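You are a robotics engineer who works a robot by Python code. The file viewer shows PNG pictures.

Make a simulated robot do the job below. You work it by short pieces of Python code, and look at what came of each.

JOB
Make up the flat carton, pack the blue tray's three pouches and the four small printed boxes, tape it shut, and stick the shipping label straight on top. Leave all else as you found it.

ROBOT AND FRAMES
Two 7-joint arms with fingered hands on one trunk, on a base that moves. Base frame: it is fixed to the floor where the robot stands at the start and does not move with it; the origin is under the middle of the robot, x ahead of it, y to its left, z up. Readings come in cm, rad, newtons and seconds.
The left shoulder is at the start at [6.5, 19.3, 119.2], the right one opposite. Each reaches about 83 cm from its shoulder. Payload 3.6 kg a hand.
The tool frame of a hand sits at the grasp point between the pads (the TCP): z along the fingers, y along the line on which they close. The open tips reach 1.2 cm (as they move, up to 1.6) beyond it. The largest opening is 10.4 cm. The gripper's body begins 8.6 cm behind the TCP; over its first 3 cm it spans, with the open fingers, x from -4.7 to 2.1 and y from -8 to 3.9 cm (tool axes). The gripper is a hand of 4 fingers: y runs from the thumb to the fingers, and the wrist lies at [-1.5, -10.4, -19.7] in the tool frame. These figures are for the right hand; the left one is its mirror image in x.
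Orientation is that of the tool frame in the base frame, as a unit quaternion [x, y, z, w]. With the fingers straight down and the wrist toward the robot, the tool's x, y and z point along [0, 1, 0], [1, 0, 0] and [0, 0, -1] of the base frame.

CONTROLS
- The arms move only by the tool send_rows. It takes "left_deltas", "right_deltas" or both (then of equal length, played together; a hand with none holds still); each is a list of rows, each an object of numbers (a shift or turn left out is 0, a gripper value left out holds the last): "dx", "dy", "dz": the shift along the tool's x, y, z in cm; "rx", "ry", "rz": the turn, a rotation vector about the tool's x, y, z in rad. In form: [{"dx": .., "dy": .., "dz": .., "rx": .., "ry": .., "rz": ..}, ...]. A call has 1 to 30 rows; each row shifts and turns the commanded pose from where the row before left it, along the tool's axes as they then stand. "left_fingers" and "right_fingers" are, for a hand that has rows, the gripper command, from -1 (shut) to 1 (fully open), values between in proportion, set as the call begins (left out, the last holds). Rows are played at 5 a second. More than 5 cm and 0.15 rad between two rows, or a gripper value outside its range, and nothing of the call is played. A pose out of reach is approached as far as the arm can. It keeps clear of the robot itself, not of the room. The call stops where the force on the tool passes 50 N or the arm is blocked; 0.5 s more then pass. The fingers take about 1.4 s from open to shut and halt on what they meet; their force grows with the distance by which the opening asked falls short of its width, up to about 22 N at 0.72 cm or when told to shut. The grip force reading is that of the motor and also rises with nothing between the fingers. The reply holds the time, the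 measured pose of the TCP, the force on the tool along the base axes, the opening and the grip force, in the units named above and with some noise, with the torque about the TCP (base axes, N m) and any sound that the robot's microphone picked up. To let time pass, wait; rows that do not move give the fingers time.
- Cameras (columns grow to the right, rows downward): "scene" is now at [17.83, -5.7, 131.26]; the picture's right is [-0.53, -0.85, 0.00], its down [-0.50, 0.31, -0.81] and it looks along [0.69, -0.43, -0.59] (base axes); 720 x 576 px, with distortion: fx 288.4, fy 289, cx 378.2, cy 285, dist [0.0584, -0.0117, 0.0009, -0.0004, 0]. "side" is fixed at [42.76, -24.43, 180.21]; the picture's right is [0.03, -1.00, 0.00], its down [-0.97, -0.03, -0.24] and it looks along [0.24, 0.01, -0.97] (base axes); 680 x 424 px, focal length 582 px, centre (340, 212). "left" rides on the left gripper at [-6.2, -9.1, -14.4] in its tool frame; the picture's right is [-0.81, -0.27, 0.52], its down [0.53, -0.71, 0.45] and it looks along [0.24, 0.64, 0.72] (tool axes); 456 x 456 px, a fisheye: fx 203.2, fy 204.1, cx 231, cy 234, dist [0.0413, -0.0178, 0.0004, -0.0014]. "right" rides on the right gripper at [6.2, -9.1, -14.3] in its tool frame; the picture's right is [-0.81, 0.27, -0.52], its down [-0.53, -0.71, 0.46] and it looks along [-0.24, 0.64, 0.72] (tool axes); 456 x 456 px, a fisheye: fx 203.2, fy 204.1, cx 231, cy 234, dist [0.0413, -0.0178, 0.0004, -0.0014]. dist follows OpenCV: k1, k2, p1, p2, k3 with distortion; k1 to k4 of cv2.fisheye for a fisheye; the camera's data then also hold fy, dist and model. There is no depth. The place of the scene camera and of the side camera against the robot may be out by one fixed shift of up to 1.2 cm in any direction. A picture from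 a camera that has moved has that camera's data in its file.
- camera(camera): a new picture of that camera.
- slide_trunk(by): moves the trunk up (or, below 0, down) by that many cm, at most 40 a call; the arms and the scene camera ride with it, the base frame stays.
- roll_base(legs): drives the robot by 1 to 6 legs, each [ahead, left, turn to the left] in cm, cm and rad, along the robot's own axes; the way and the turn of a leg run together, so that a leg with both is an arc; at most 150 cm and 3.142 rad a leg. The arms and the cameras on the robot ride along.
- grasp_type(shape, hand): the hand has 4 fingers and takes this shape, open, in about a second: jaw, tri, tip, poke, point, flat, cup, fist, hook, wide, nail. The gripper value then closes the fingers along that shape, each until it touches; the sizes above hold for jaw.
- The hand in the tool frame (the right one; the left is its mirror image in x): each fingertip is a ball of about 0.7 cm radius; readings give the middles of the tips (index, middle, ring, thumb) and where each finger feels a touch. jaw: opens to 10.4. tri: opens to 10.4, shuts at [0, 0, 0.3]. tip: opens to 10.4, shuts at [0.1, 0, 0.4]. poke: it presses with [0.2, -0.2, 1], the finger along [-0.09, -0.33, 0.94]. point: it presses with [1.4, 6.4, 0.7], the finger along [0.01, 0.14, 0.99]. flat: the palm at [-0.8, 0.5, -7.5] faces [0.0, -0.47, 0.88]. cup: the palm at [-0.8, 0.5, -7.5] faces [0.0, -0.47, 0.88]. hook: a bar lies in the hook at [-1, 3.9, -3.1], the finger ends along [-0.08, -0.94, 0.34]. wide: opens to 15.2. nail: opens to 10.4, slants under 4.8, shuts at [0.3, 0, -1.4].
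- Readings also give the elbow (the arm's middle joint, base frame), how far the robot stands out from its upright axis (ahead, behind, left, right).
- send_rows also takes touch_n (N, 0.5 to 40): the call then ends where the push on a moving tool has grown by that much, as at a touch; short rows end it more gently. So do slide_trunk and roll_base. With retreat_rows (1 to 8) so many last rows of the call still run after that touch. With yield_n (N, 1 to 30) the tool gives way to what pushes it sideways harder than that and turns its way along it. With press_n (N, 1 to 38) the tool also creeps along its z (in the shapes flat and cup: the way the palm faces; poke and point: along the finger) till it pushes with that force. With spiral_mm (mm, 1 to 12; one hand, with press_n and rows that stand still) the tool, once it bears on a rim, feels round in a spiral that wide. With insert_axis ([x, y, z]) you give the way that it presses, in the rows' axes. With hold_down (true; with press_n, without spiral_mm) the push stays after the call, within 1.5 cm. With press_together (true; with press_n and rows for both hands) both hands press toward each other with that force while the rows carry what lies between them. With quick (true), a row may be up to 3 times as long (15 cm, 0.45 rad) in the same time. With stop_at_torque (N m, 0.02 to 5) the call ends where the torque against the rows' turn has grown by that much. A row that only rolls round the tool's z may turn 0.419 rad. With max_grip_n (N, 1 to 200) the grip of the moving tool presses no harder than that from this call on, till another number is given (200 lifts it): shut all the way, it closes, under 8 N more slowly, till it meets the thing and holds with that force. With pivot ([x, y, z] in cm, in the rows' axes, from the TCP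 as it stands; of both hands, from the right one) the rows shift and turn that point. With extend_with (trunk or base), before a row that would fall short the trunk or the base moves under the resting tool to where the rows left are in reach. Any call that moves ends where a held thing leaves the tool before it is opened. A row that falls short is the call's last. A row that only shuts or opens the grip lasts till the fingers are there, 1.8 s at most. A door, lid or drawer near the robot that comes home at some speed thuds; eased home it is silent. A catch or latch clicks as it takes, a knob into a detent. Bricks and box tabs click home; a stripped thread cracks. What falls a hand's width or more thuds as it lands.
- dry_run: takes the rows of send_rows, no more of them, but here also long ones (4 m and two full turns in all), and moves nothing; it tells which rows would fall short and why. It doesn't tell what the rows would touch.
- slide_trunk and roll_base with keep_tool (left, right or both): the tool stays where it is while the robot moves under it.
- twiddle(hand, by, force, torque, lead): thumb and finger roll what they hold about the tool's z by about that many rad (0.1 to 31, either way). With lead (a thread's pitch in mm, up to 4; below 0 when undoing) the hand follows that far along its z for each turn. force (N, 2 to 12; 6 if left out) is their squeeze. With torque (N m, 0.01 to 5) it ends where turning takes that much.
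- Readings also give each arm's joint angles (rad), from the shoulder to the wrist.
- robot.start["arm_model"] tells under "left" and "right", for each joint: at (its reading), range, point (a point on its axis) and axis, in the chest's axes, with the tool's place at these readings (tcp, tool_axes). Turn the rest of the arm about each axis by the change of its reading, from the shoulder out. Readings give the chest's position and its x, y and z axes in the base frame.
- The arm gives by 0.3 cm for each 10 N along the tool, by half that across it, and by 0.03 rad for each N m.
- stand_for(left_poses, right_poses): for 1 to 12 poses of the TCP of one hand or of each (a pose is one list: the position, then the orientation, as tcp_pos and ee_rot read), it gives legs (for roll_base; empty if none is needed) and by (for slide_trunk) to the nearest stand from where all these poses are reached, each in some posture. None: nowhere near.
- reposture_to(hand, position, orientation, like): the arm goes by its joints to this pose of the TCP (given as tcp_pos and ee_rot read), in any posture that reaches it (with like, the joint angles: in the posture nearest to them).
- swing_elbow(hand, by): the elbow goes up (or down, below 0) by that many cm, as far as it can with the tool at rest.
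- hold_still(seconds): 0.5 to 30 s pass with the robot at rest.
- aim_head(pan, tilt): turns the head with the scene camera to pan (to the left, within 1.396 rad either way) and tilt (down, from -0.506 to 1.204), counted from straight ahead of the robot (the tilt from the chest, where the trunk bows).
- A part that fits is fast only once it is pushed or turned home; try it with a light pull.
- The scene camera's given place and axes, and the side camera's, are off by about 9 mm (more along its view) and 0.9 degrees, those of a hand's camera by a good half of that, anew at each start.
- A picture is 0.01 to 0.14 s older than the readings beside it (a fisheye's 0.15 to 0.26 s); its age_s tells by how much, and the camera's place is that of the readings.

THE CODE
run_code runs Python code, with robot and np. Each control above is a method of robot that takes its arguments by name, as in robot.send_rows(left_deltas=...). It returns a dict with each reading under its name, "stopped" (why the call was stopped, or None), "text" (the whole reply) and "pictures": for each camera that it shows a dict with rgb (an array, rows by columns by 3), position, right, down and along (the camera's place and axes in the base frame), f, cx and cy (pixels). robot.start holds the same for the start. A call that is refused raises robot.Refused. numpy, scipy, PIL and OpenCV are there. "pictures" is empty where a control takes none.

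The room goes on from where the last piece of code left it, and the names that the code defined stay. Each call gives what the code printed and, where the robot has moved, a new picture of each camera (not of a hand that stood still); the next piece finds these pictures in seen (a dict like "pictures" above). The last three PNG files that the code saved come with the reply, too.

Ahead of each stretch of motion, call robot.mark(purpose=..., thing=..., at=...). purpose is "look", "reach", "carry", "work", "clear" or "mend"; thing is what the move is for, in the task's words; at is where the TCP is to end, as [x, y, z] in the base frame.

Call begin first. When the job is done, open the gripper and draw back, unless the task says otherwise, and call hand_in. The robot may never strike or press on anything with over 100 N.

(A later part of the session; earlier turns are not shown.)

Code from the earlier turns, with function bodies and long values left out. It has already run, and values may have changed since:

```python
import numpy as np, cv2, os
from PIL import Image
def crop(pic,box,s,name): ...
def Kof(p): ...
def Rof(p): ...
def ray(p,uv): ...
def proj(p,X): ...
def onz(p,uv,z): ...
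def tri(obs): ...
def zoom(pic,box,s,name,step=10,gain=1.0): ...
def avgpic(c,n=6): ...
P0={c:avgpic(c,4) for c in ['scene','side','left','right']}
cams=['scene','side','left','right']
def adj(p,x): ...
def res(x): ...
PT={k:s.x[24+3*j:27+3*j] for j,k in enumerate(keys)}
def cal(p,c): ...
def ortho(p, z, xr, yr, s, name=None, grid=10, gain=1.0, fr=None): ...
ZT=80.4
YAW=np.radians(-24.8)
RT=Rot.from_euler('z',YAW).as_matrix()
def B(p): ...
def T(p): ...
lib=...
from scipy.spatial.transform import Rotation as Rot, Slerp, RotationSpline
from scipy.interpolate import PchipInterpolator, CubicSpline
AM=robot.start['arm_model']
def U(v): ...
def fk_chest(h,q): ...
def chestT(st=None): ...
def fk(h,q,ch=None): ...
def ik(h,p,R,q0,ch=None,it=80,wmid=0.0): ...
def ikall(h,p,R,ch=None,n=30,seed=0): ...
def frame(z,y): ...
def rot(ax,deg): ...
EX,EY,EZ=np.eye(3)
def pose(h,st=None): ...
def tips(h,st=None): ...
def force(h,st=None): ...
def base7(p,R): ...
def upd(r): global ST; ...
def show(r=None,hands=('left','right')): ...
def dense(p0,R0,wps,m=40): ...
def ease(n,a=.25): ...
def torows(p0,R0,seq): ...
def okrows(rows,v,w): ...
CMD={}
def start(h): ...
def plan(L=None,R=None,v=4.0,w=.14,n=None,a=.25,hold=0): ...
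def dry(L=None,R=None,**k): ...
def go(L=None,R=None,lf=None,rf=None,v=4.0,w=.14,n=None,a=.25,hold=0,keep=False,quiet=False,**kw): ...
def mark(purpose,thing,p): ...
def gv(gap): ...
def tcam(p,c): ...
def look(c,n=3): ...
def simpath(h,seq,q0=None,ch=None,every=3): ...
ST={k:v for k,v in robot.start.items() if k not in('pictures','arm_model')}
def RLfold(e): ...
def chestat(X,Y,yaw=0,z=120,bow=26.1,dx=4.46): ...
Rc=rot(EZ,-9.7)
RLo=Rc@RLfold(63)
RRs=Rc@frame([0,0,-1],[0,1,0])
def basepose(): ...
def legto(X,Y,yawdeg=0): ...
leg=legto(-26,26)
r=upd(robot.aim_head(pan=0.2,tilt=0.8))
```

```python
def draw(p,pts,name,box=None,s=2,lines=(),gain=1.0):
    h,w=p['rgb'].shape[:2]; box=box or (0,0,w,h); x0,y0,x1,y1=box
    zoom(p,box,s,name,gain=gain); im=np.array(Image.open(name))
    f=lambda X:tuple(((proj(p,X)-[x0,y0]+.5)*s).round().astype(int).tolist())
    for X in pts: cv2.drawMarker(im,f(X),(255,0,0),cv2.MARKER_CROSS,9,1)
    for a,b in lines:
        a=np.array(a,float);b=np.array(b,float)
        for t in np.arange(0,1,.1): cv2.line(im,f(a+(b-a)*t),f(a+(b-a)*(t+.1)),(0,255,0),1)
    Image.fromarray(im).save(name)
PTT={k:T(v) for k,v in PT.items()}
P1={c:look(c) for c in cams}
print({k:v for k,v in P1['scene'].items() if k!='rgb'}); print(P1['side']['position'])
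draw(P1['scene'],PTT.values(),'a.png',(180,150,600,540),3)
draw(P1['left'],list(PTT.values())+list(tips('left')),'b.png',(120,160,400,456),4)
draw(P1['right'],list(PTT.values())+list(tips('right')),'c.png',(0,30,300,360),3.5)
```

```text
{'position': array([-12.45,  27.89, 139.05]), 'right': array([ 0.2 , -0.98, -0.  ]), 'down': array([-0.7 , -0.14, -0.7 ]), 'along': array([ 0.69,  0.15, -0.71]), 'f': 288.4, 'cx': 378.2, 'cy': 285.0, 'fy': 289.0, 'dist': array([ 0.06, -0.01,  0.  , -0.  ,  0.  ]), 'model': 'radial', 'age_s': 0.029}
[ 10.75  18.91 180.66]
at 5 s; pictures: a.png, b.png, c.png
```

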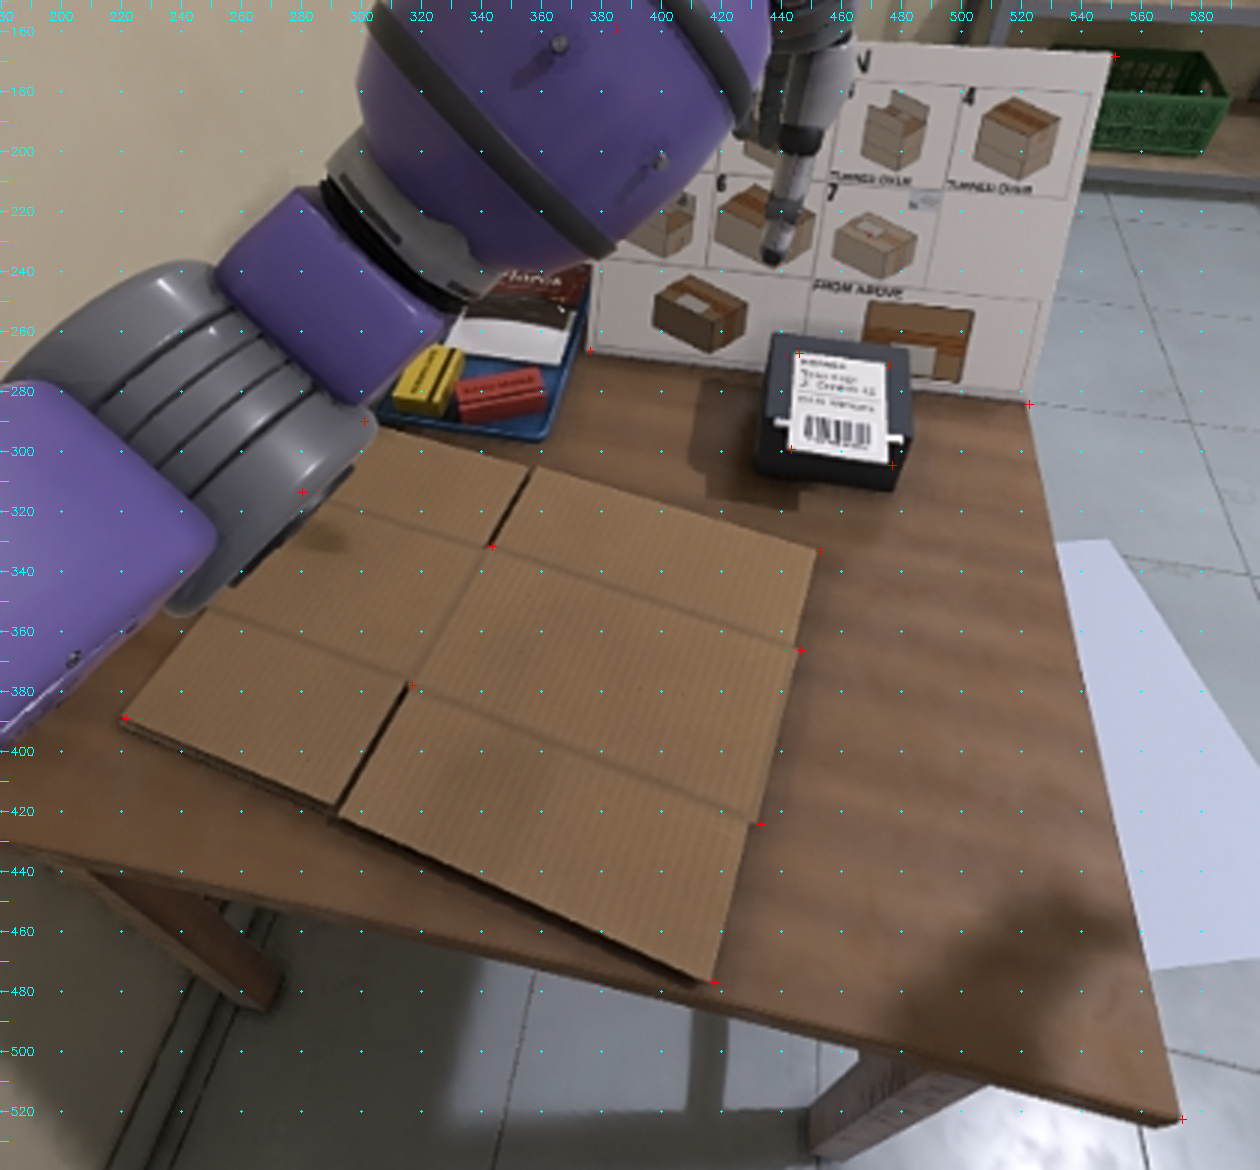

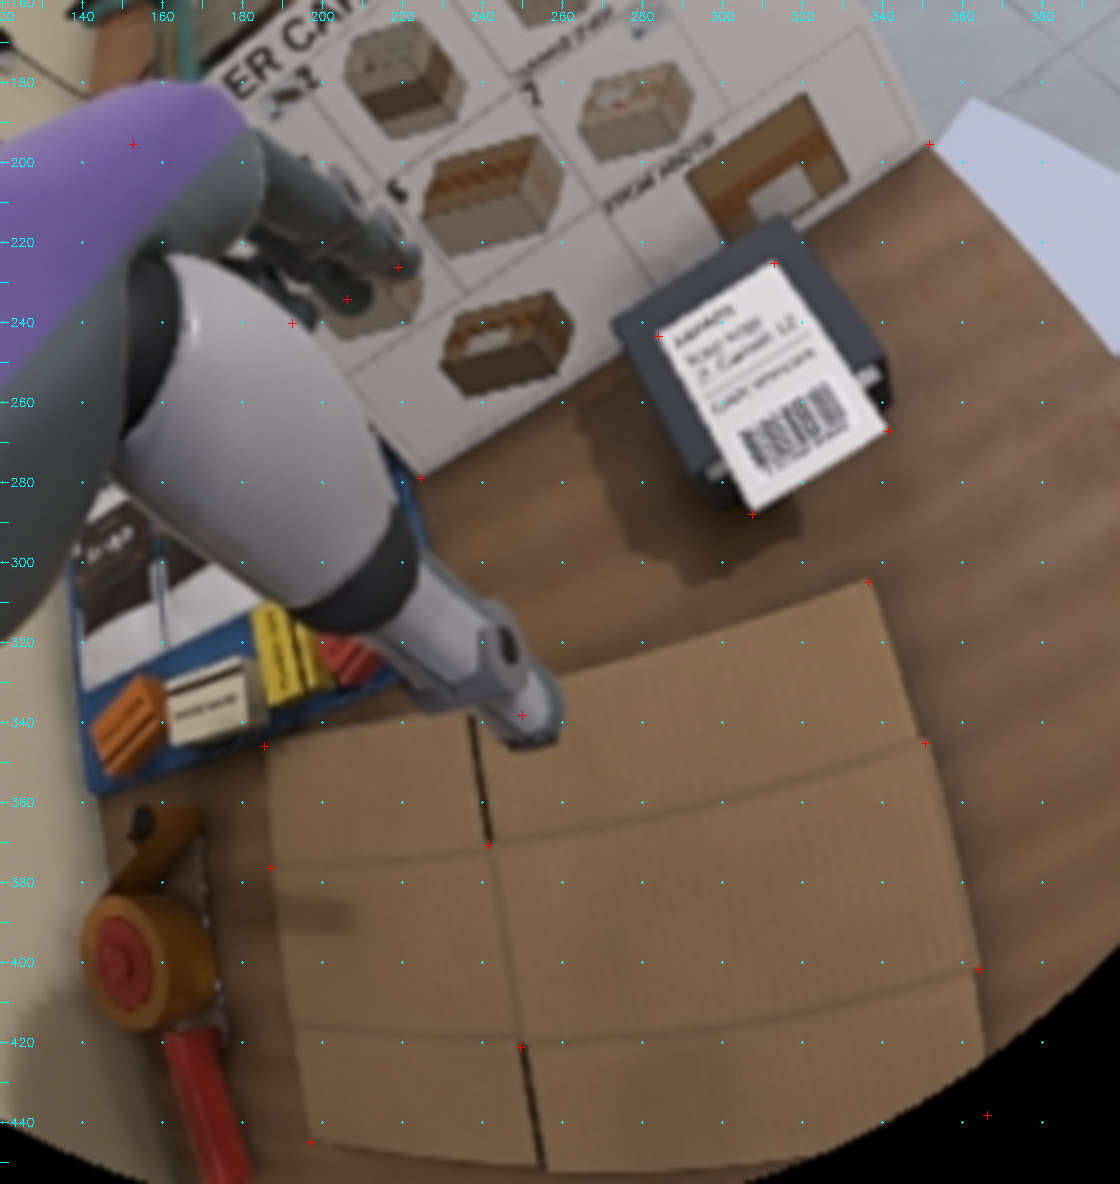

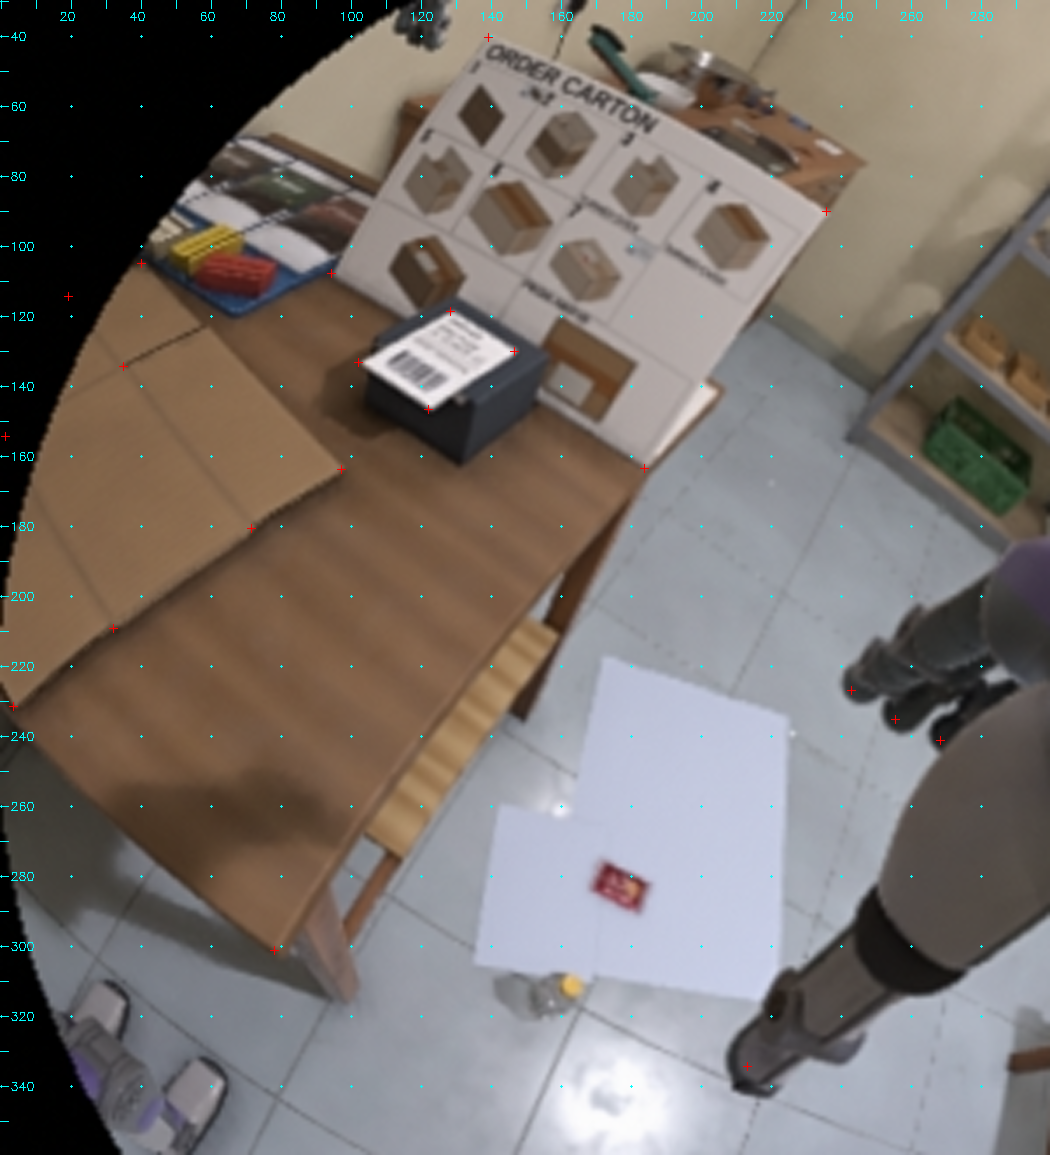

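```python
uC=Rc@EY; fC=Rc@EX
foldR=np.array([15.4,21.0,ZT]); foldL=np.array([22.55,63.3,ZT])
stop=foldR-3.5*uC
mark('reach','flat carton (right fold)',stop-11.3*uC+[0,0,4])
r=upd(robot.grasp_type(shape='flat',hand='right')); print(np.array(ST['right_fingertips']))
ft=np.array(ST['right_fingertips'])
RRs=Rc@frame([0,0,-1],[0,1,0])
pR=stop-0.7*uC+[0,0,.7+4]-RRs@ft[1]; print(pR)
sol=ikall('right',pR,RRs,n=20)
for o in sol: print('m %.2f'%o[0],o[1],o[2].round(),o[3].round())
```

```text
[[ 1.22  9.51 -2.26]
 [-1.02 10.46 -1.7 ]
 [-3.26  9.5  -2.01]
 [ 4.78  5.19 -4.52]]
[11.92  6.72 83.4 ]
m 0.88 [ 0.97  1.01 -1.32  1.64 -1.42  0.74  2.04] [-10. -18. 116.] [ 12.  -4. 103.]
m 0.88 [ 0.54  0.84 -0.67  1.64  1.44 -1.07 -1.09] [-14. -15. 109.] [ 12.  -4. 103.]
m 0.09 [ 1.75 -0.26  2.47  1.64  1.89  1.3   0.18] [  7.  13. 126.] [ 12.  -4. 103.]
at 6 s; pictures: scene, right, side
```

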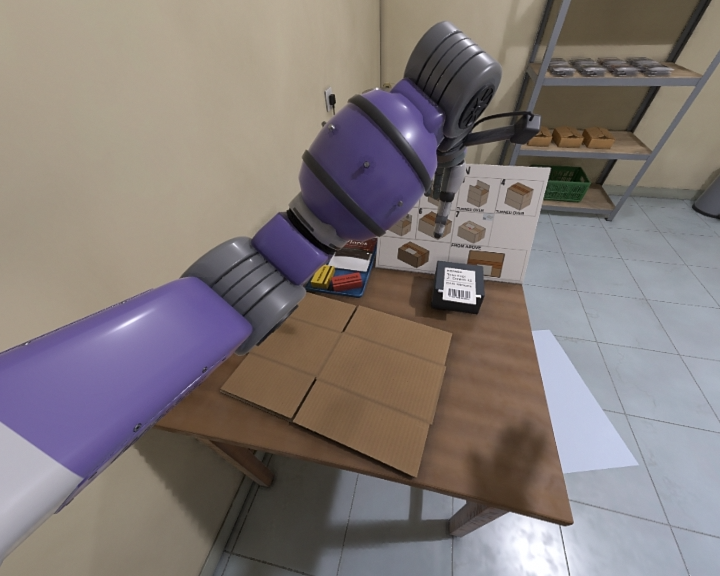

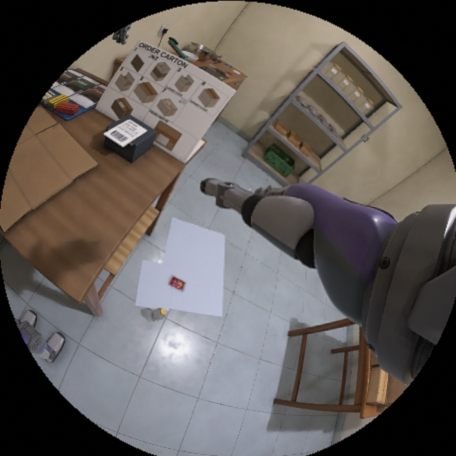

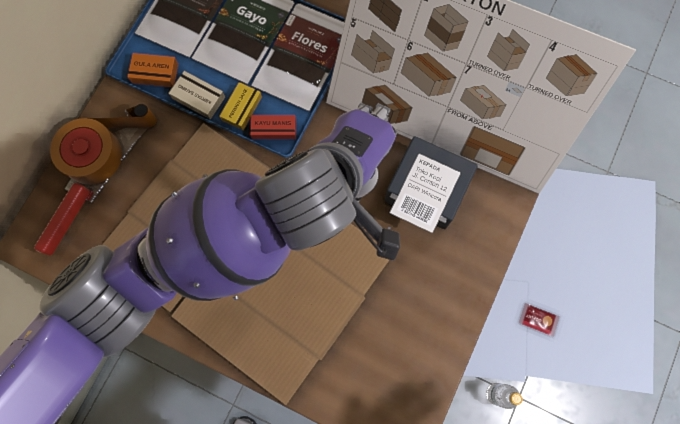

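```python
def repost(h,p,R,like=None):
    b=base7(p,R); kw=dict(hand=h,position=b[:3],orientation=b[3:])
    if like is not None: kw['like']=[float(v) for v in like]
    r=upd(robot.reposture_to(**kw)); CMD.pop(h,None); show(r,[h]); return r
repost('right',pR+[0,0,5],RRs,like=[.75,.9,-1.0,1.7,-1.6,.75,2.0])
mark('reach','flat carton (left fold)',foldL+[0,0,6])
RLo=Rc@RLfold(68)
pL=foldL-1.5*fC+0.4*uC+[0,0,6]
wl=[([28,45,104],rot(EZ,40)@frame([0,0,-1],[1,0,0])),(pL+[0,-3,6],RLo),(pL,RLo)]
rows,seq=plan(L=wl); simpath('left',seq['left'])
dry(L=wl,R=[(pR+[0,0,-2],RRs)]);
```

```text
t 9.4 stopped: None
right p [11.94  6.78 88.37] z [ 0.  0. -1.] y [0.17 0.99 0.  ] F [-0.11 -0.71  0.  ] M [-0.    0.03 -0.02] gap 9.65 grip 0.1
    q [ 0.82  1.03 -1.01  1.76 -1.54  0.93  2.17] elbow [-11.84 -18.68 115.34]
0 err 0.0 0.00 q [ 1.33  0.12 -0.78  1.46  0.39 -1.74  0.78] elb [  5.  47. 117.] wr [ 21.  28. 132.]
3 err 0.0 0.00 q [ 1.33  0.36 -0.93  1.61  0.48 -1.77  1.1 ] elb [  4.  54. 118.] wr [ 20.  33. 129.]
6 err 0.0 0.00 q [ 1.28  0.57 -1.03  1.7   0.5  -1.82  1.44] elb [  1.  60. 117.] wr [ 19.  39. 124.]
9 err 0.0 0.00 q [ 1.19  0.79 -1.01  1.71  0.69 -1.77  1.68] elb [ -4.  66. 117.] wr [ 19.  48. 121.]
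12 err 0.0 0.00 q [ 1.09  0.94 -1.    1.58  0.89 -1.63  1.85] elb [ -7.  69. 118.] wr [ 19.  57. 116.]
15 err 0.0 0.00 q [ 1.02  0.92 -1.02  1.36  0.9  -1.44  1.79] elb [ -8.  69. 116.] wr [ 19.  62. 110.]
16 err 0.0 0.00 q [ 1.01  0.91 -1.02  1.33  0.89 -1.42  1.77] elb [ -8.  68. 116.] wr [ 19.  62. 109.]
17 rows: every row is in reach
left fingertips at the last pose, as now bent (base frame): [[74.9, 16.4, 83.9], [73.6, 17.4, 83.8], [72.3, 18.6, 84.1], [68.3, 7.8, 88.4]]
right fingertips at the last pose, as now bent (base frame): [[43.7, -27.2, 83.9], [46.1, -27.6, 83.4], [47.4, -29.6, 83.8], [39.1, -28.7, 86.1]]
at 9 s; pictures: scene, right, side
```

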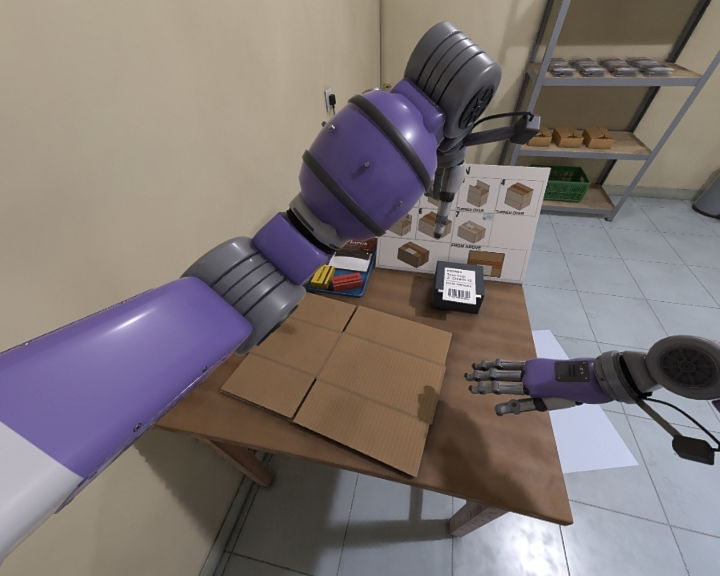

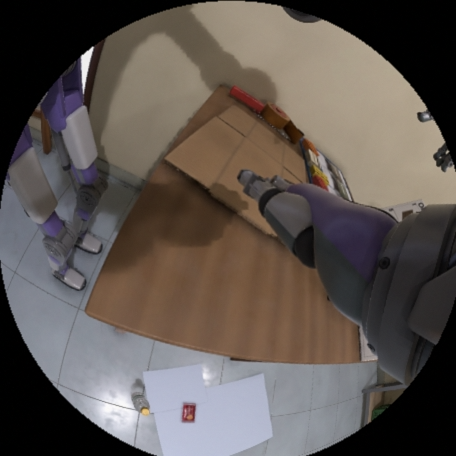

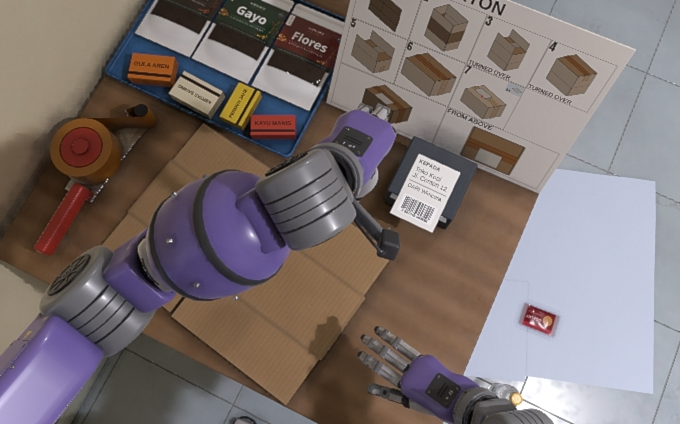

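```python
r=go(L=wl,R=[(pR+[0,0,-2.5],RRs)],lf=gv(1.2))
print(np.array(ST['left_fingertips'])); print(tips('left')); print(tips('right'))
P2={c:look(c) for c in cams}
draw(P2['scene'],list(tips('left'))+list(tips('right')),'a.png',(140,220,340,400),6,gain=1.3)
draw(P2['side'],list(tips('left')),'b.png',(20,80,240,300),5,gain=1.3)
draw(P2['left'],list(tips('left'))+[foldL+[0,0,.6]],'c.png',(60,100,400,400),4,gain=1.3)
```

```text
t 13.2 stopped: None
  > left joints allow a turn about the tool's z of: [2.269, -0.873]
  > right joints allow a turn about the tool's z of: [0.524, -4.538]
left p [21.2  64.03 86.41] z [-0.07 -0.37 -0.93] y [ 0.16  0.91 -0.38] F [ 0.08 -0.41  0.9 ] M [-0.01  0.   -0.01] gap 1.05 grip 0.1
    q [ 0.71  0.65 -0.36  1.33  0.47 -1.65  1.5 ] elbow [ -9.46  63.44 108.35]
right p [12.05  6.78 81.04] z [-0. -0. -1.] y [ 0.17  0.99 -0.  ] F [-0.43  0.68  0.4 ] M [-0.02  0.01 -0.01] gap 9.65 grip 0.1
    q [ 0.74  0.92 -1.04  1.56 -1.53  0.85  2.  ] elbow [-11.88 -16.49 111.9 ]
    err left [0.06 0.08 0.01] 0.4 rows 17
    err right [0.12 0.06 0.14] 0.1 rows 17
[[-0.53  1.3   0.38]
 [ 1.17  1.29  0.33]
 [ 2.73  1.32 -0.03]
 [-0.08 -1.34  0.32]]
[[21.9  64.98 85.57]
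 [20.23 65.29 85.62]
 [18.72 65.72 85.95]
 [21.04 62.67 86.62]]
[[12.49 16.53 83.52]
 [14.95 17.1  82.95]
 [16.88 15.73 83.37]
 [ 8.99 13.08 85.71]]
at 13 s; pictures: scene, right, left, side, a.png, b.png, c.png
```

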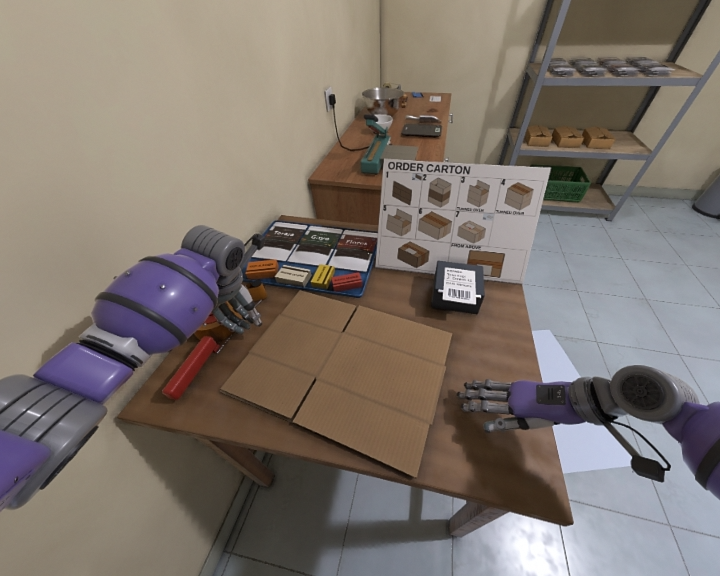

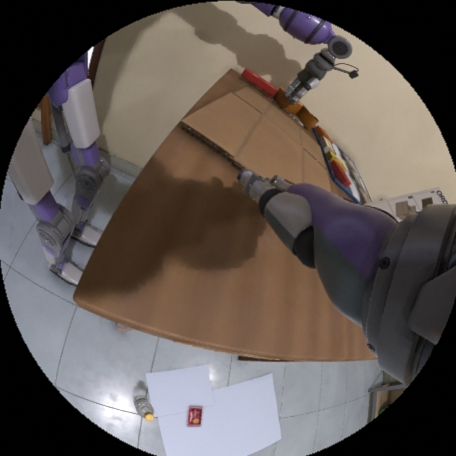

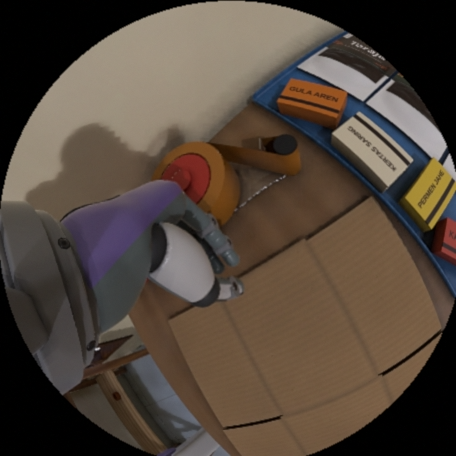

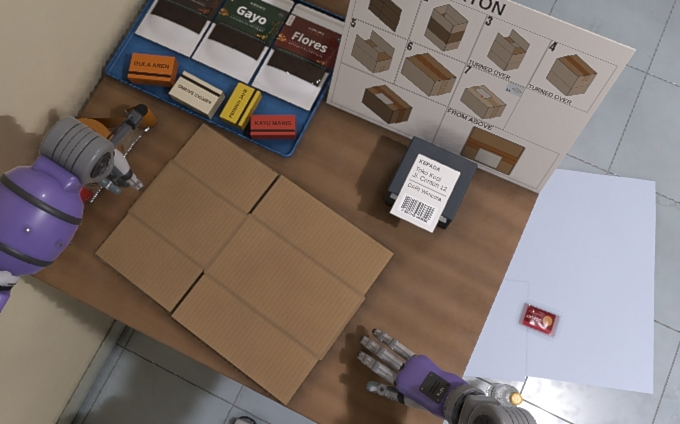

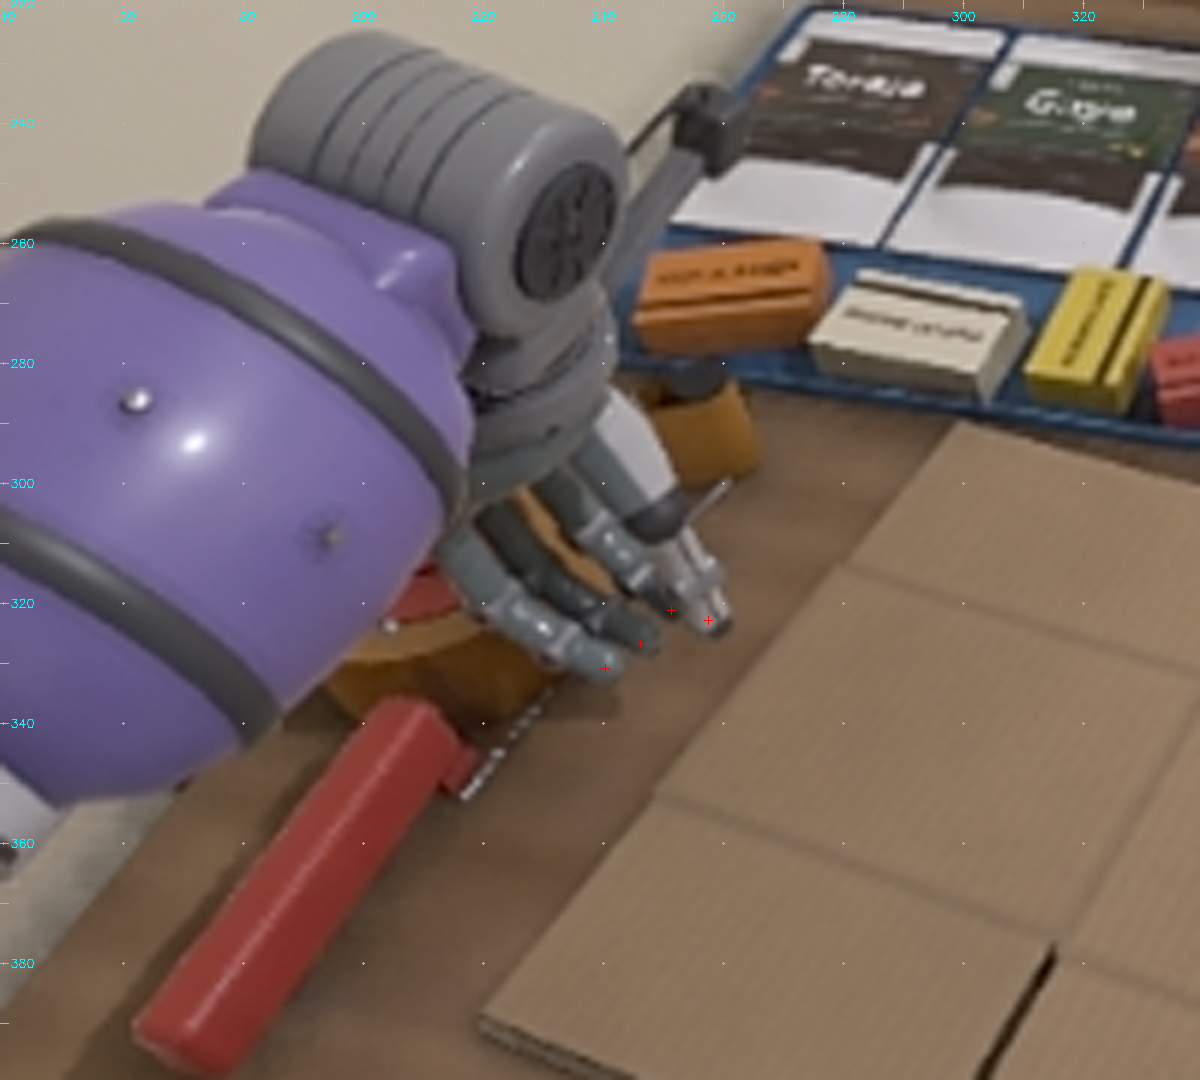

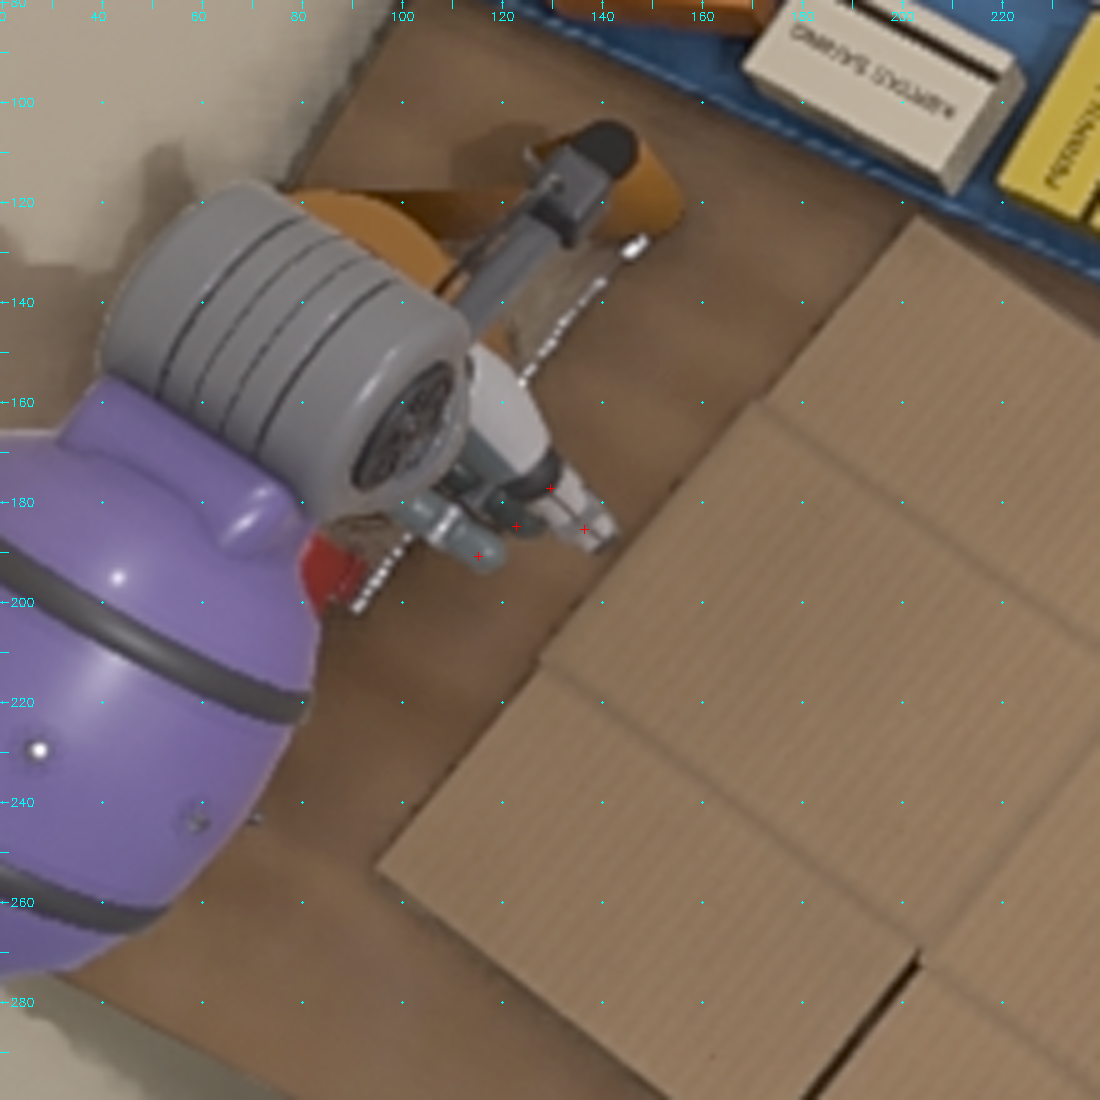

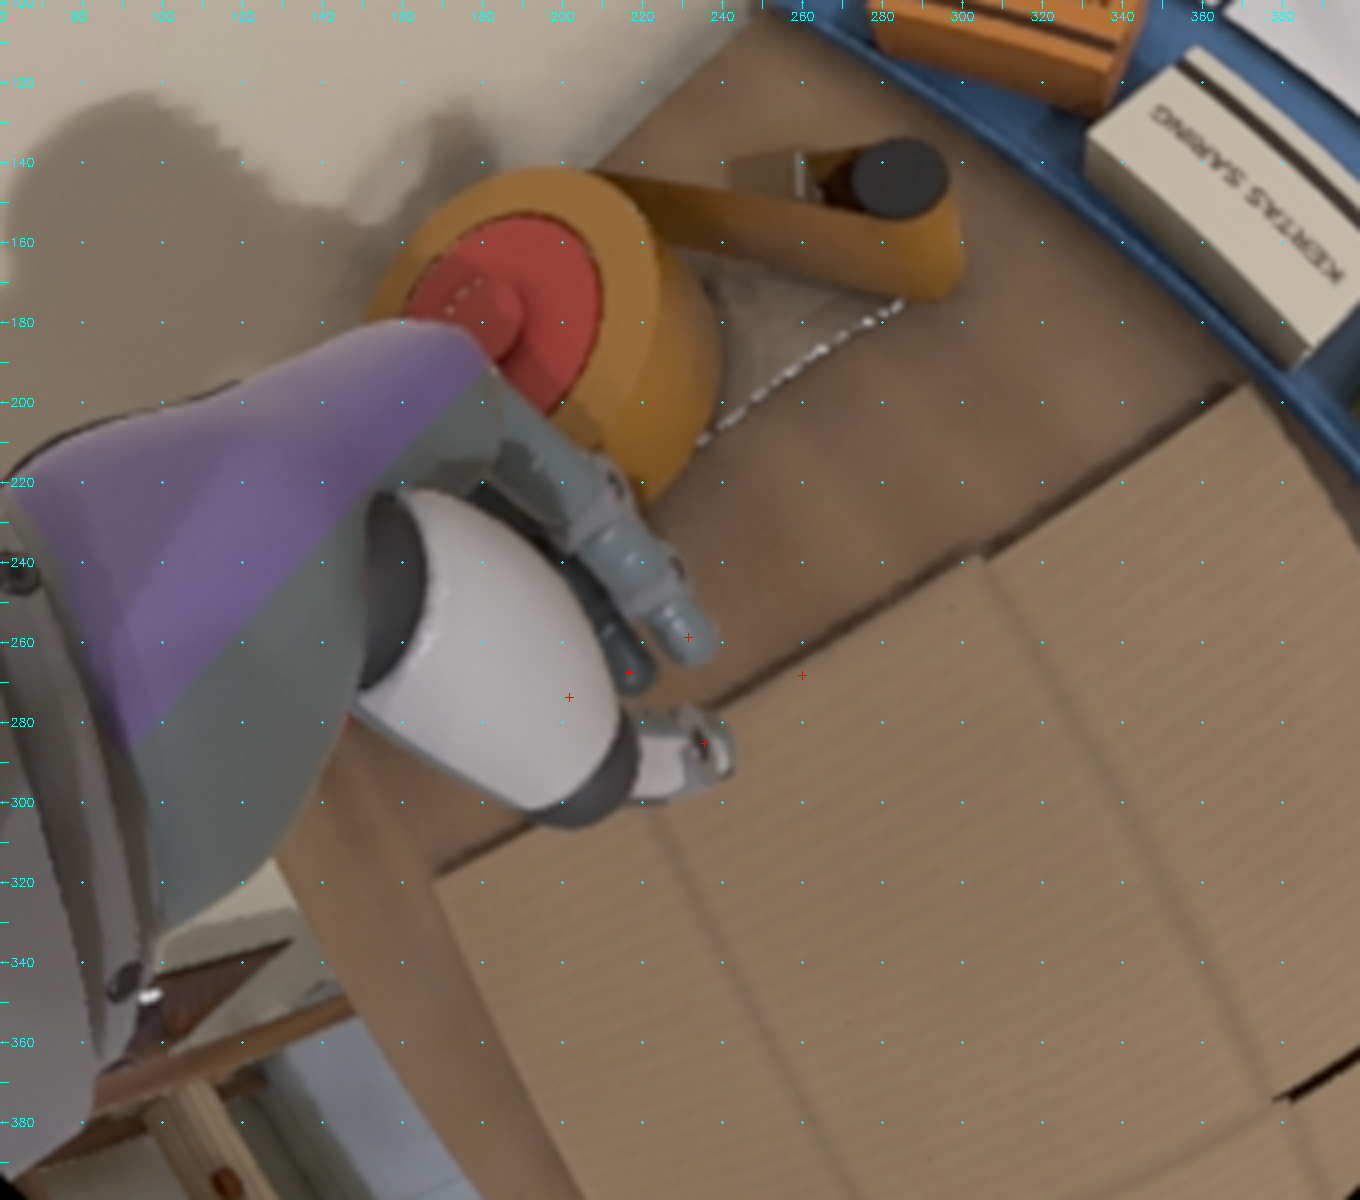

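```python
def onplane(p,uv,p0,n):
    d=ray(p,uv); return p['position']+d*((np.array(p0)-p['position'])@n)/(d@n)
pl,Rl=pose('left')
for nm,uv in [('PIP back',(213,215)),('PIP',(208,222)),('DIP',(224,244)),('knuckle back',(180,186)),('MCP',(175,205))]:
    X=onplane(P2['left'],uv,pl+Rl@[-1.0,0,0],Rl[:,0]); print(nm,X,(X-pl)@Rl)
TS={c:tcam(P0[c],c) for c in cams}
G={'roller top':[(TS['side'],(140.5,110)),(TS['scene'],(137.5,332.5)),(P2['left'],(284.5,144)),(P1['left'],(154.8,365.3))],
'hub top':[(TS['side'],(79.7,146)),(TS['scene'],(67.5,376.3)),(P1['left'],(148.5,402)),(TS['right'],(91,67))],
'handle end':[(TS['side'],(43,250)),(TS['scene'],(5,503)),(P2['scene'],(170,393)),(TS['left'],(175.5,349))],
'handle front top':[(TS['side'],(78,185)),(TS['scene'],(70,411)),(P2['scene'],(206,337))],
'plate near corner':[(TS['side'],(91,202)),(TS['scene'],(83,430.5)),(P2['scene'],(216.5,352.5))],
}
for k,v in G.items(): print(k,*tri(v))
for nm,uv in [('blade a',(259,138)),('blade b',(259.5,147))]:
    for z in (81,83,85.5): print(nm,z,onz(P2['left'],uv,z))
print('roll edge',[onz(P2['left'],uv,85.7) for uv in [(224,168),(218,195),(205,143),(185,143)]])
zoom(P2['right'],(170,100,290,200),10,'a.png',gain=1.5)
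zoom(P2['left'],(230,115,320,190),14,'b.png',gain=1.8)
zoom(P1['left'],(135,350,195,456),11,'c.png',gain=1.8)
```

```text
PIP back [23.16 69.43 85.89] [-1.    5.44 -1.64]
PIP [22.92 68.01 88.15] [-1.    3.26 -3.2 ]
DIP [22.56 66.   86.99] [-1.    1.8  -1.36]
knuckle back [23.46 71.05 90.45] [-1.    5.25 -6.49]
MCP [22.98 68.25 92.65] [-1.    1.8  -7.47]
roller top [33.25 69.61 85.86] [0.14, 0.07, 0.23, 0.05]
hub top [22.68 75.17 86.33] [0.2, 0.05, 0.17, 0.05]
handle end [ 4.6  72.96 82.74] [0.11, 0.31, 0.34, 0.05]
handle front top [17.   73.02 84.  ] [0.06, 0.56, 0.53]
plate near corner [15.46 71.34 80.51] [0.14, 0.12, 0.26]
blade a 81 [33.34 75.82 81.  ]
blade a 83 [32.75 74.37 83.  ]
blade a 85.5 [32.   72.55 85.5 ]
blade b 81 [32.42 74.71 81.  ]
blade b 83 [31.91 73.36 83.  ]
blade b 85.5 [31.27 71.67 85.5 ]
roll edge [array([27.12, 72.66, 85.7 ]), array([24.8 , 70.78, 85.7 ]), array([27.65, 77.23, 85.7 ]), array([25.98, 79.75, 85.7 ])]
at 13 s; pictures: a.png, b.png, c.png
```

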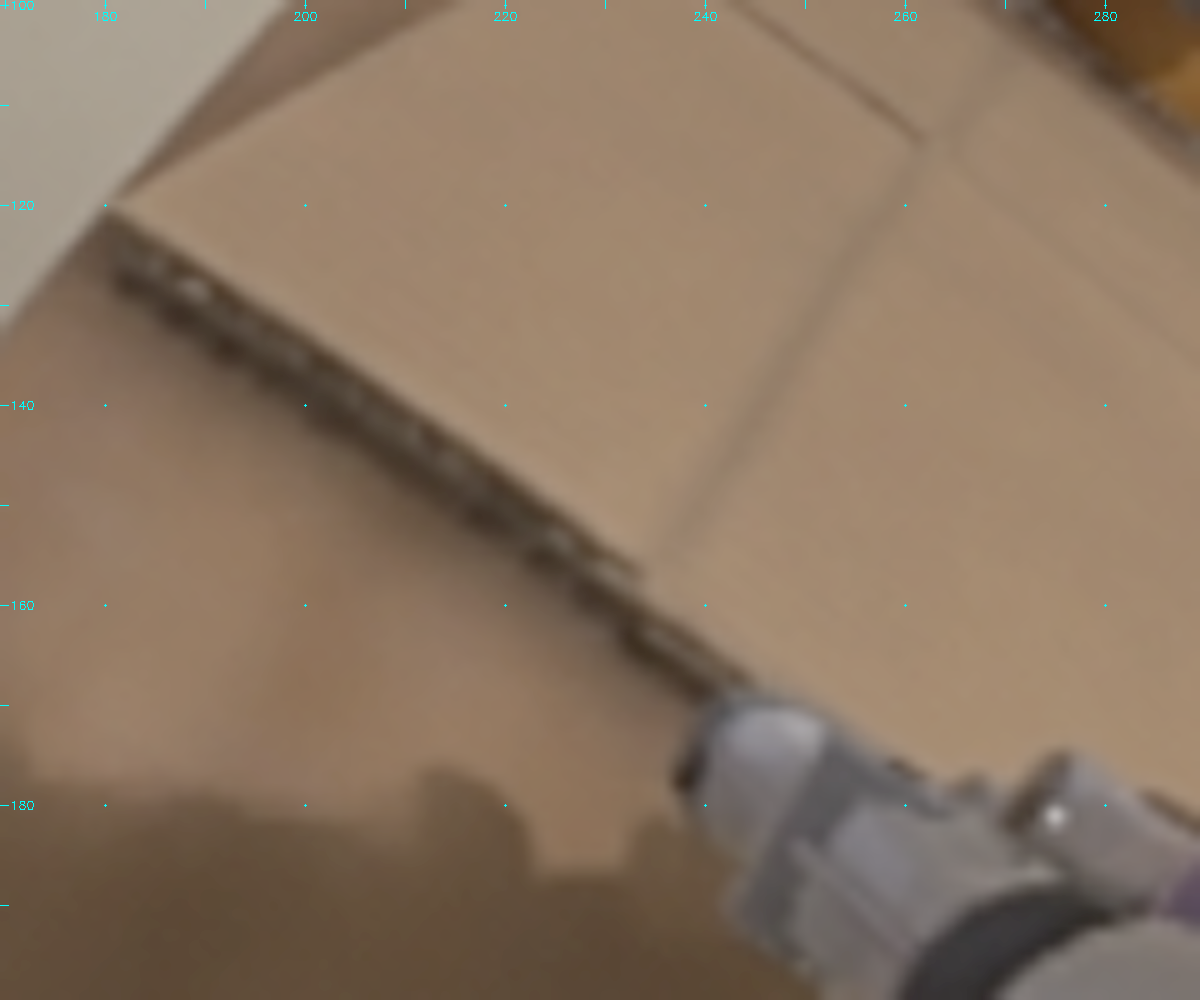

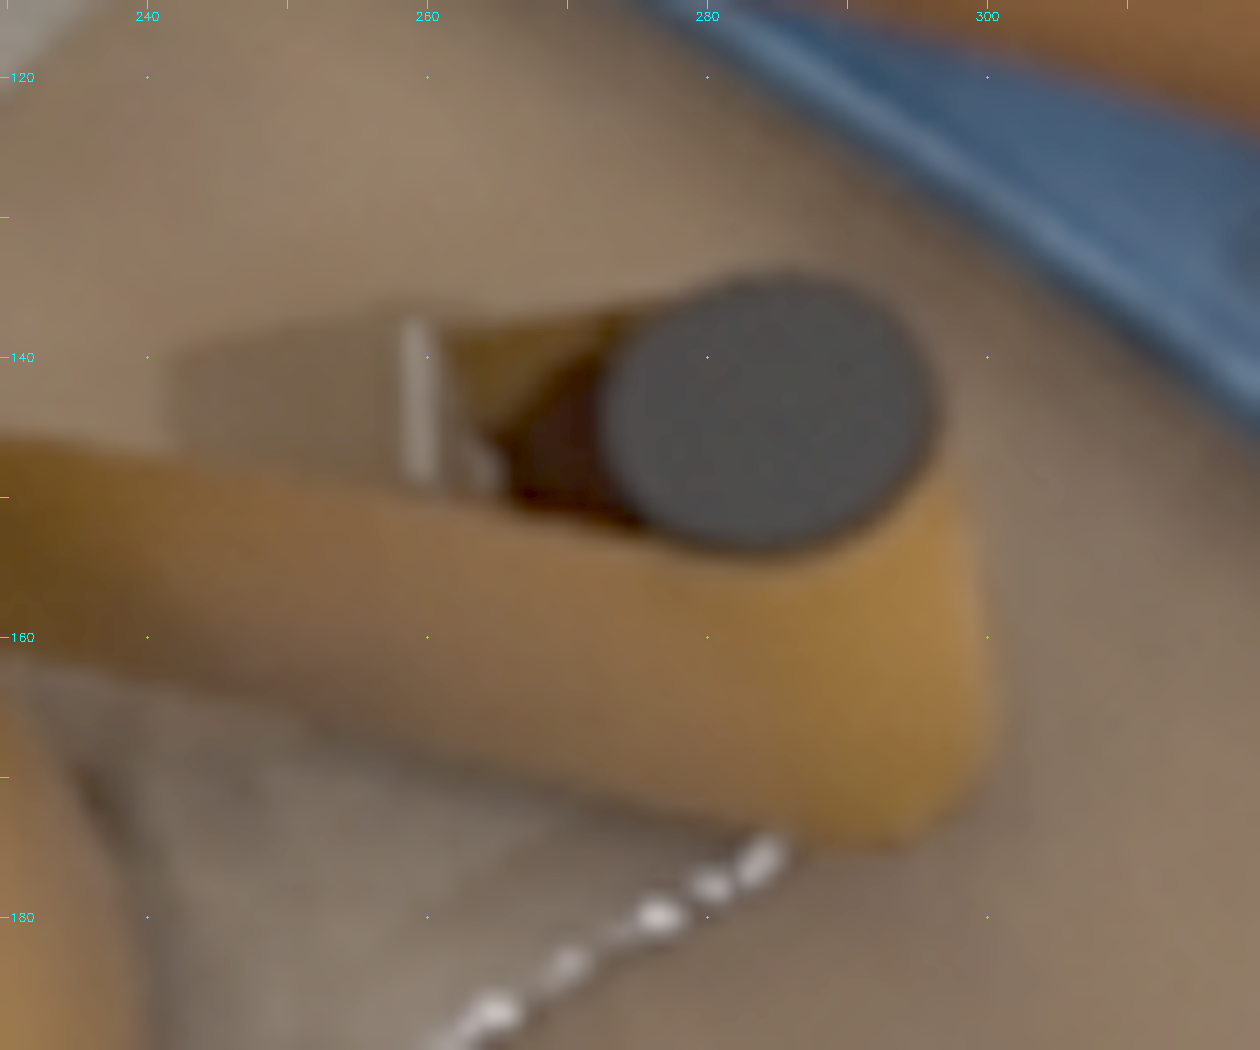

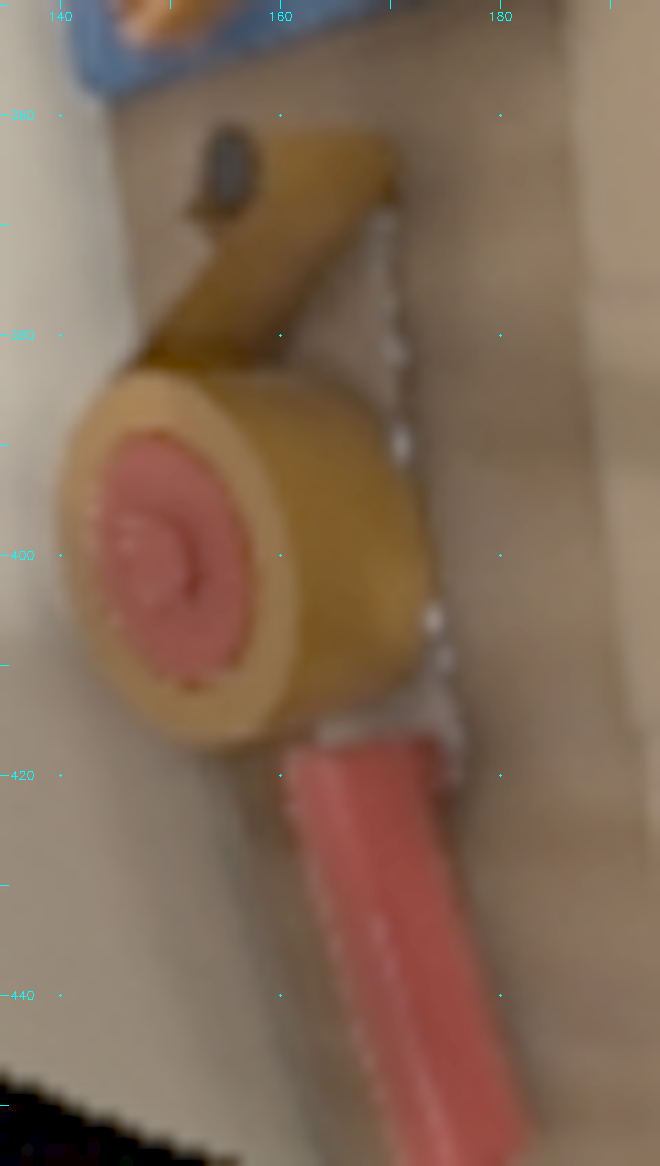

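```python
mark('reach','flat carton (folds)',foldL+[0,0,1])
fl=np.array(ST['left_fingertips'])
R72=Rc@RLfold(72)
ballL=foldL-0.7*fC+1.1*uC
p1=ballL+[0,0,.7+1.0]-R72@fl[0]
pr,Rr_=pose('right')
r=go(L=[(p1,R72)],R=[(pr+[0,0,-1.0],RRs)],v=1.5,keep=True)
r=go(R=[(pr+[0,0,-2.6],RRs)],v=.16,a=0,touch_n=2); print(tips('right'))
r=go(L=[(p1+[0,0,-1.6],R72)],v=.16,a=0,touch_n=2); print(tips('left'))
```

```text
t 14.2 stopped: None
  > left joints allow a turn about the tool's z of: [2.269, -0.873]
  > right joints allow a turn about the tool's z of: [0.524, -4.538]
left p [20.96 63.39 82.8 ] z [-0.05 -0.31 -0.95] y [ 0.16  0.94 -0.31] F [ 0.7  -0.56  0.1 ] M [-0.02  0.01 -0.03] gap 1.05 grip 0.0
    q [ 0.69  0.6  -0.41  1.28  0.37 -1.56  1.55] elbow [ -9.94  62.19 106.94]
right p [11.96  6.7  80.13] z [-0. -0. -1.] y [ 0.17  0.99 -0.  ] F [0.59 0.38 0.1 ] M [0.01 0.   0.01] gap 9.65 grip 0.0
    q [ 0.74  0.9  -1.04  1.53 -1.53  0.84  1.97] elbow [-11.96 -15.83 111.66]
    err left [-0.38 -0.1  -0.06] 0.2 rows 3
    err right [-0.08 -0.08  0.09] 0.1 rows 3
t 17.1 stopped: stopped in row 10 (right hand): the force on the tool changed by as much as was asked; the commanded pose now lies on the row's line, as far along as the tool got
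  > right_touch: [-, [-1.12, 10.84, -1.45], -, -]
  > right joints allow a turn about the tool's z of: [1.047, -4.363]
  > stopped in row 10 (right hand): the force on the tool changed by as much as was asked; the commanded pose now lies on the row's line, as far along as the tool got
right p [11.86  6.75 78.56] z [-0.  0. -1.] y [0.17 0.99 0.  ] F [-0.02  0.76  1.9 ] M [ 0.17 -0.06 -0.05] gap 9.65 grip 0.0
    q [ 0.72  0.88 -1.04  1.48 -1.52  0.83  1.93] elbow [-11.81 -15.49 110.92]
    err right [-0.18 -0.03  0.12] 0.3 rows 10
[[12.32 16.48 81.08]
 [14.81 17.2  80.73]
 [16.71 15.68 80.93]
 [ 8.81 13.04 83.26]]
t 19.7 stopped: stopped in row 11 (left hand): the force on the tool changed by as much as was asked; the commanded pose now lies on the row's line, as far along as the tool got
  > left_touch: [[-0.9, 1.37, 1.16], -, -, -]
  > right_touch: [-, [-1.11, 10.68, -1.3], -, -]
  > left joints allow a turn about the tool's z of: [2.094, -0.698]
  > stopped in row 11 (left hand): the force on the tool changed by as much as was asked; the commanded pose now lies on the row's line, as far along as the tool got
left p [21.01 63.18 81.54] z [-0.05 -0.31 -0.95] y [ 0.16  0.94 -0.31] F [-0.24  0.77 -0.2 ] M [ 0.03 -0.03  0.01] gap 1.2 grip 0.0
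    q [ 0.68  0.59 -0.41  1.25  0.36 -1.53  1.55] elbow [ -9.69  61.75 106.76]
    err left [-0.33 -0.31  0.28] 0.3 rows 11
[[21.72 64.19 80.78]
 [20.04 64.48 80.82]
 [18.53 64.88 81.15]
 [20.86 61.81 81.65]]
at 20 s; pictures: scene, right, left, side
```

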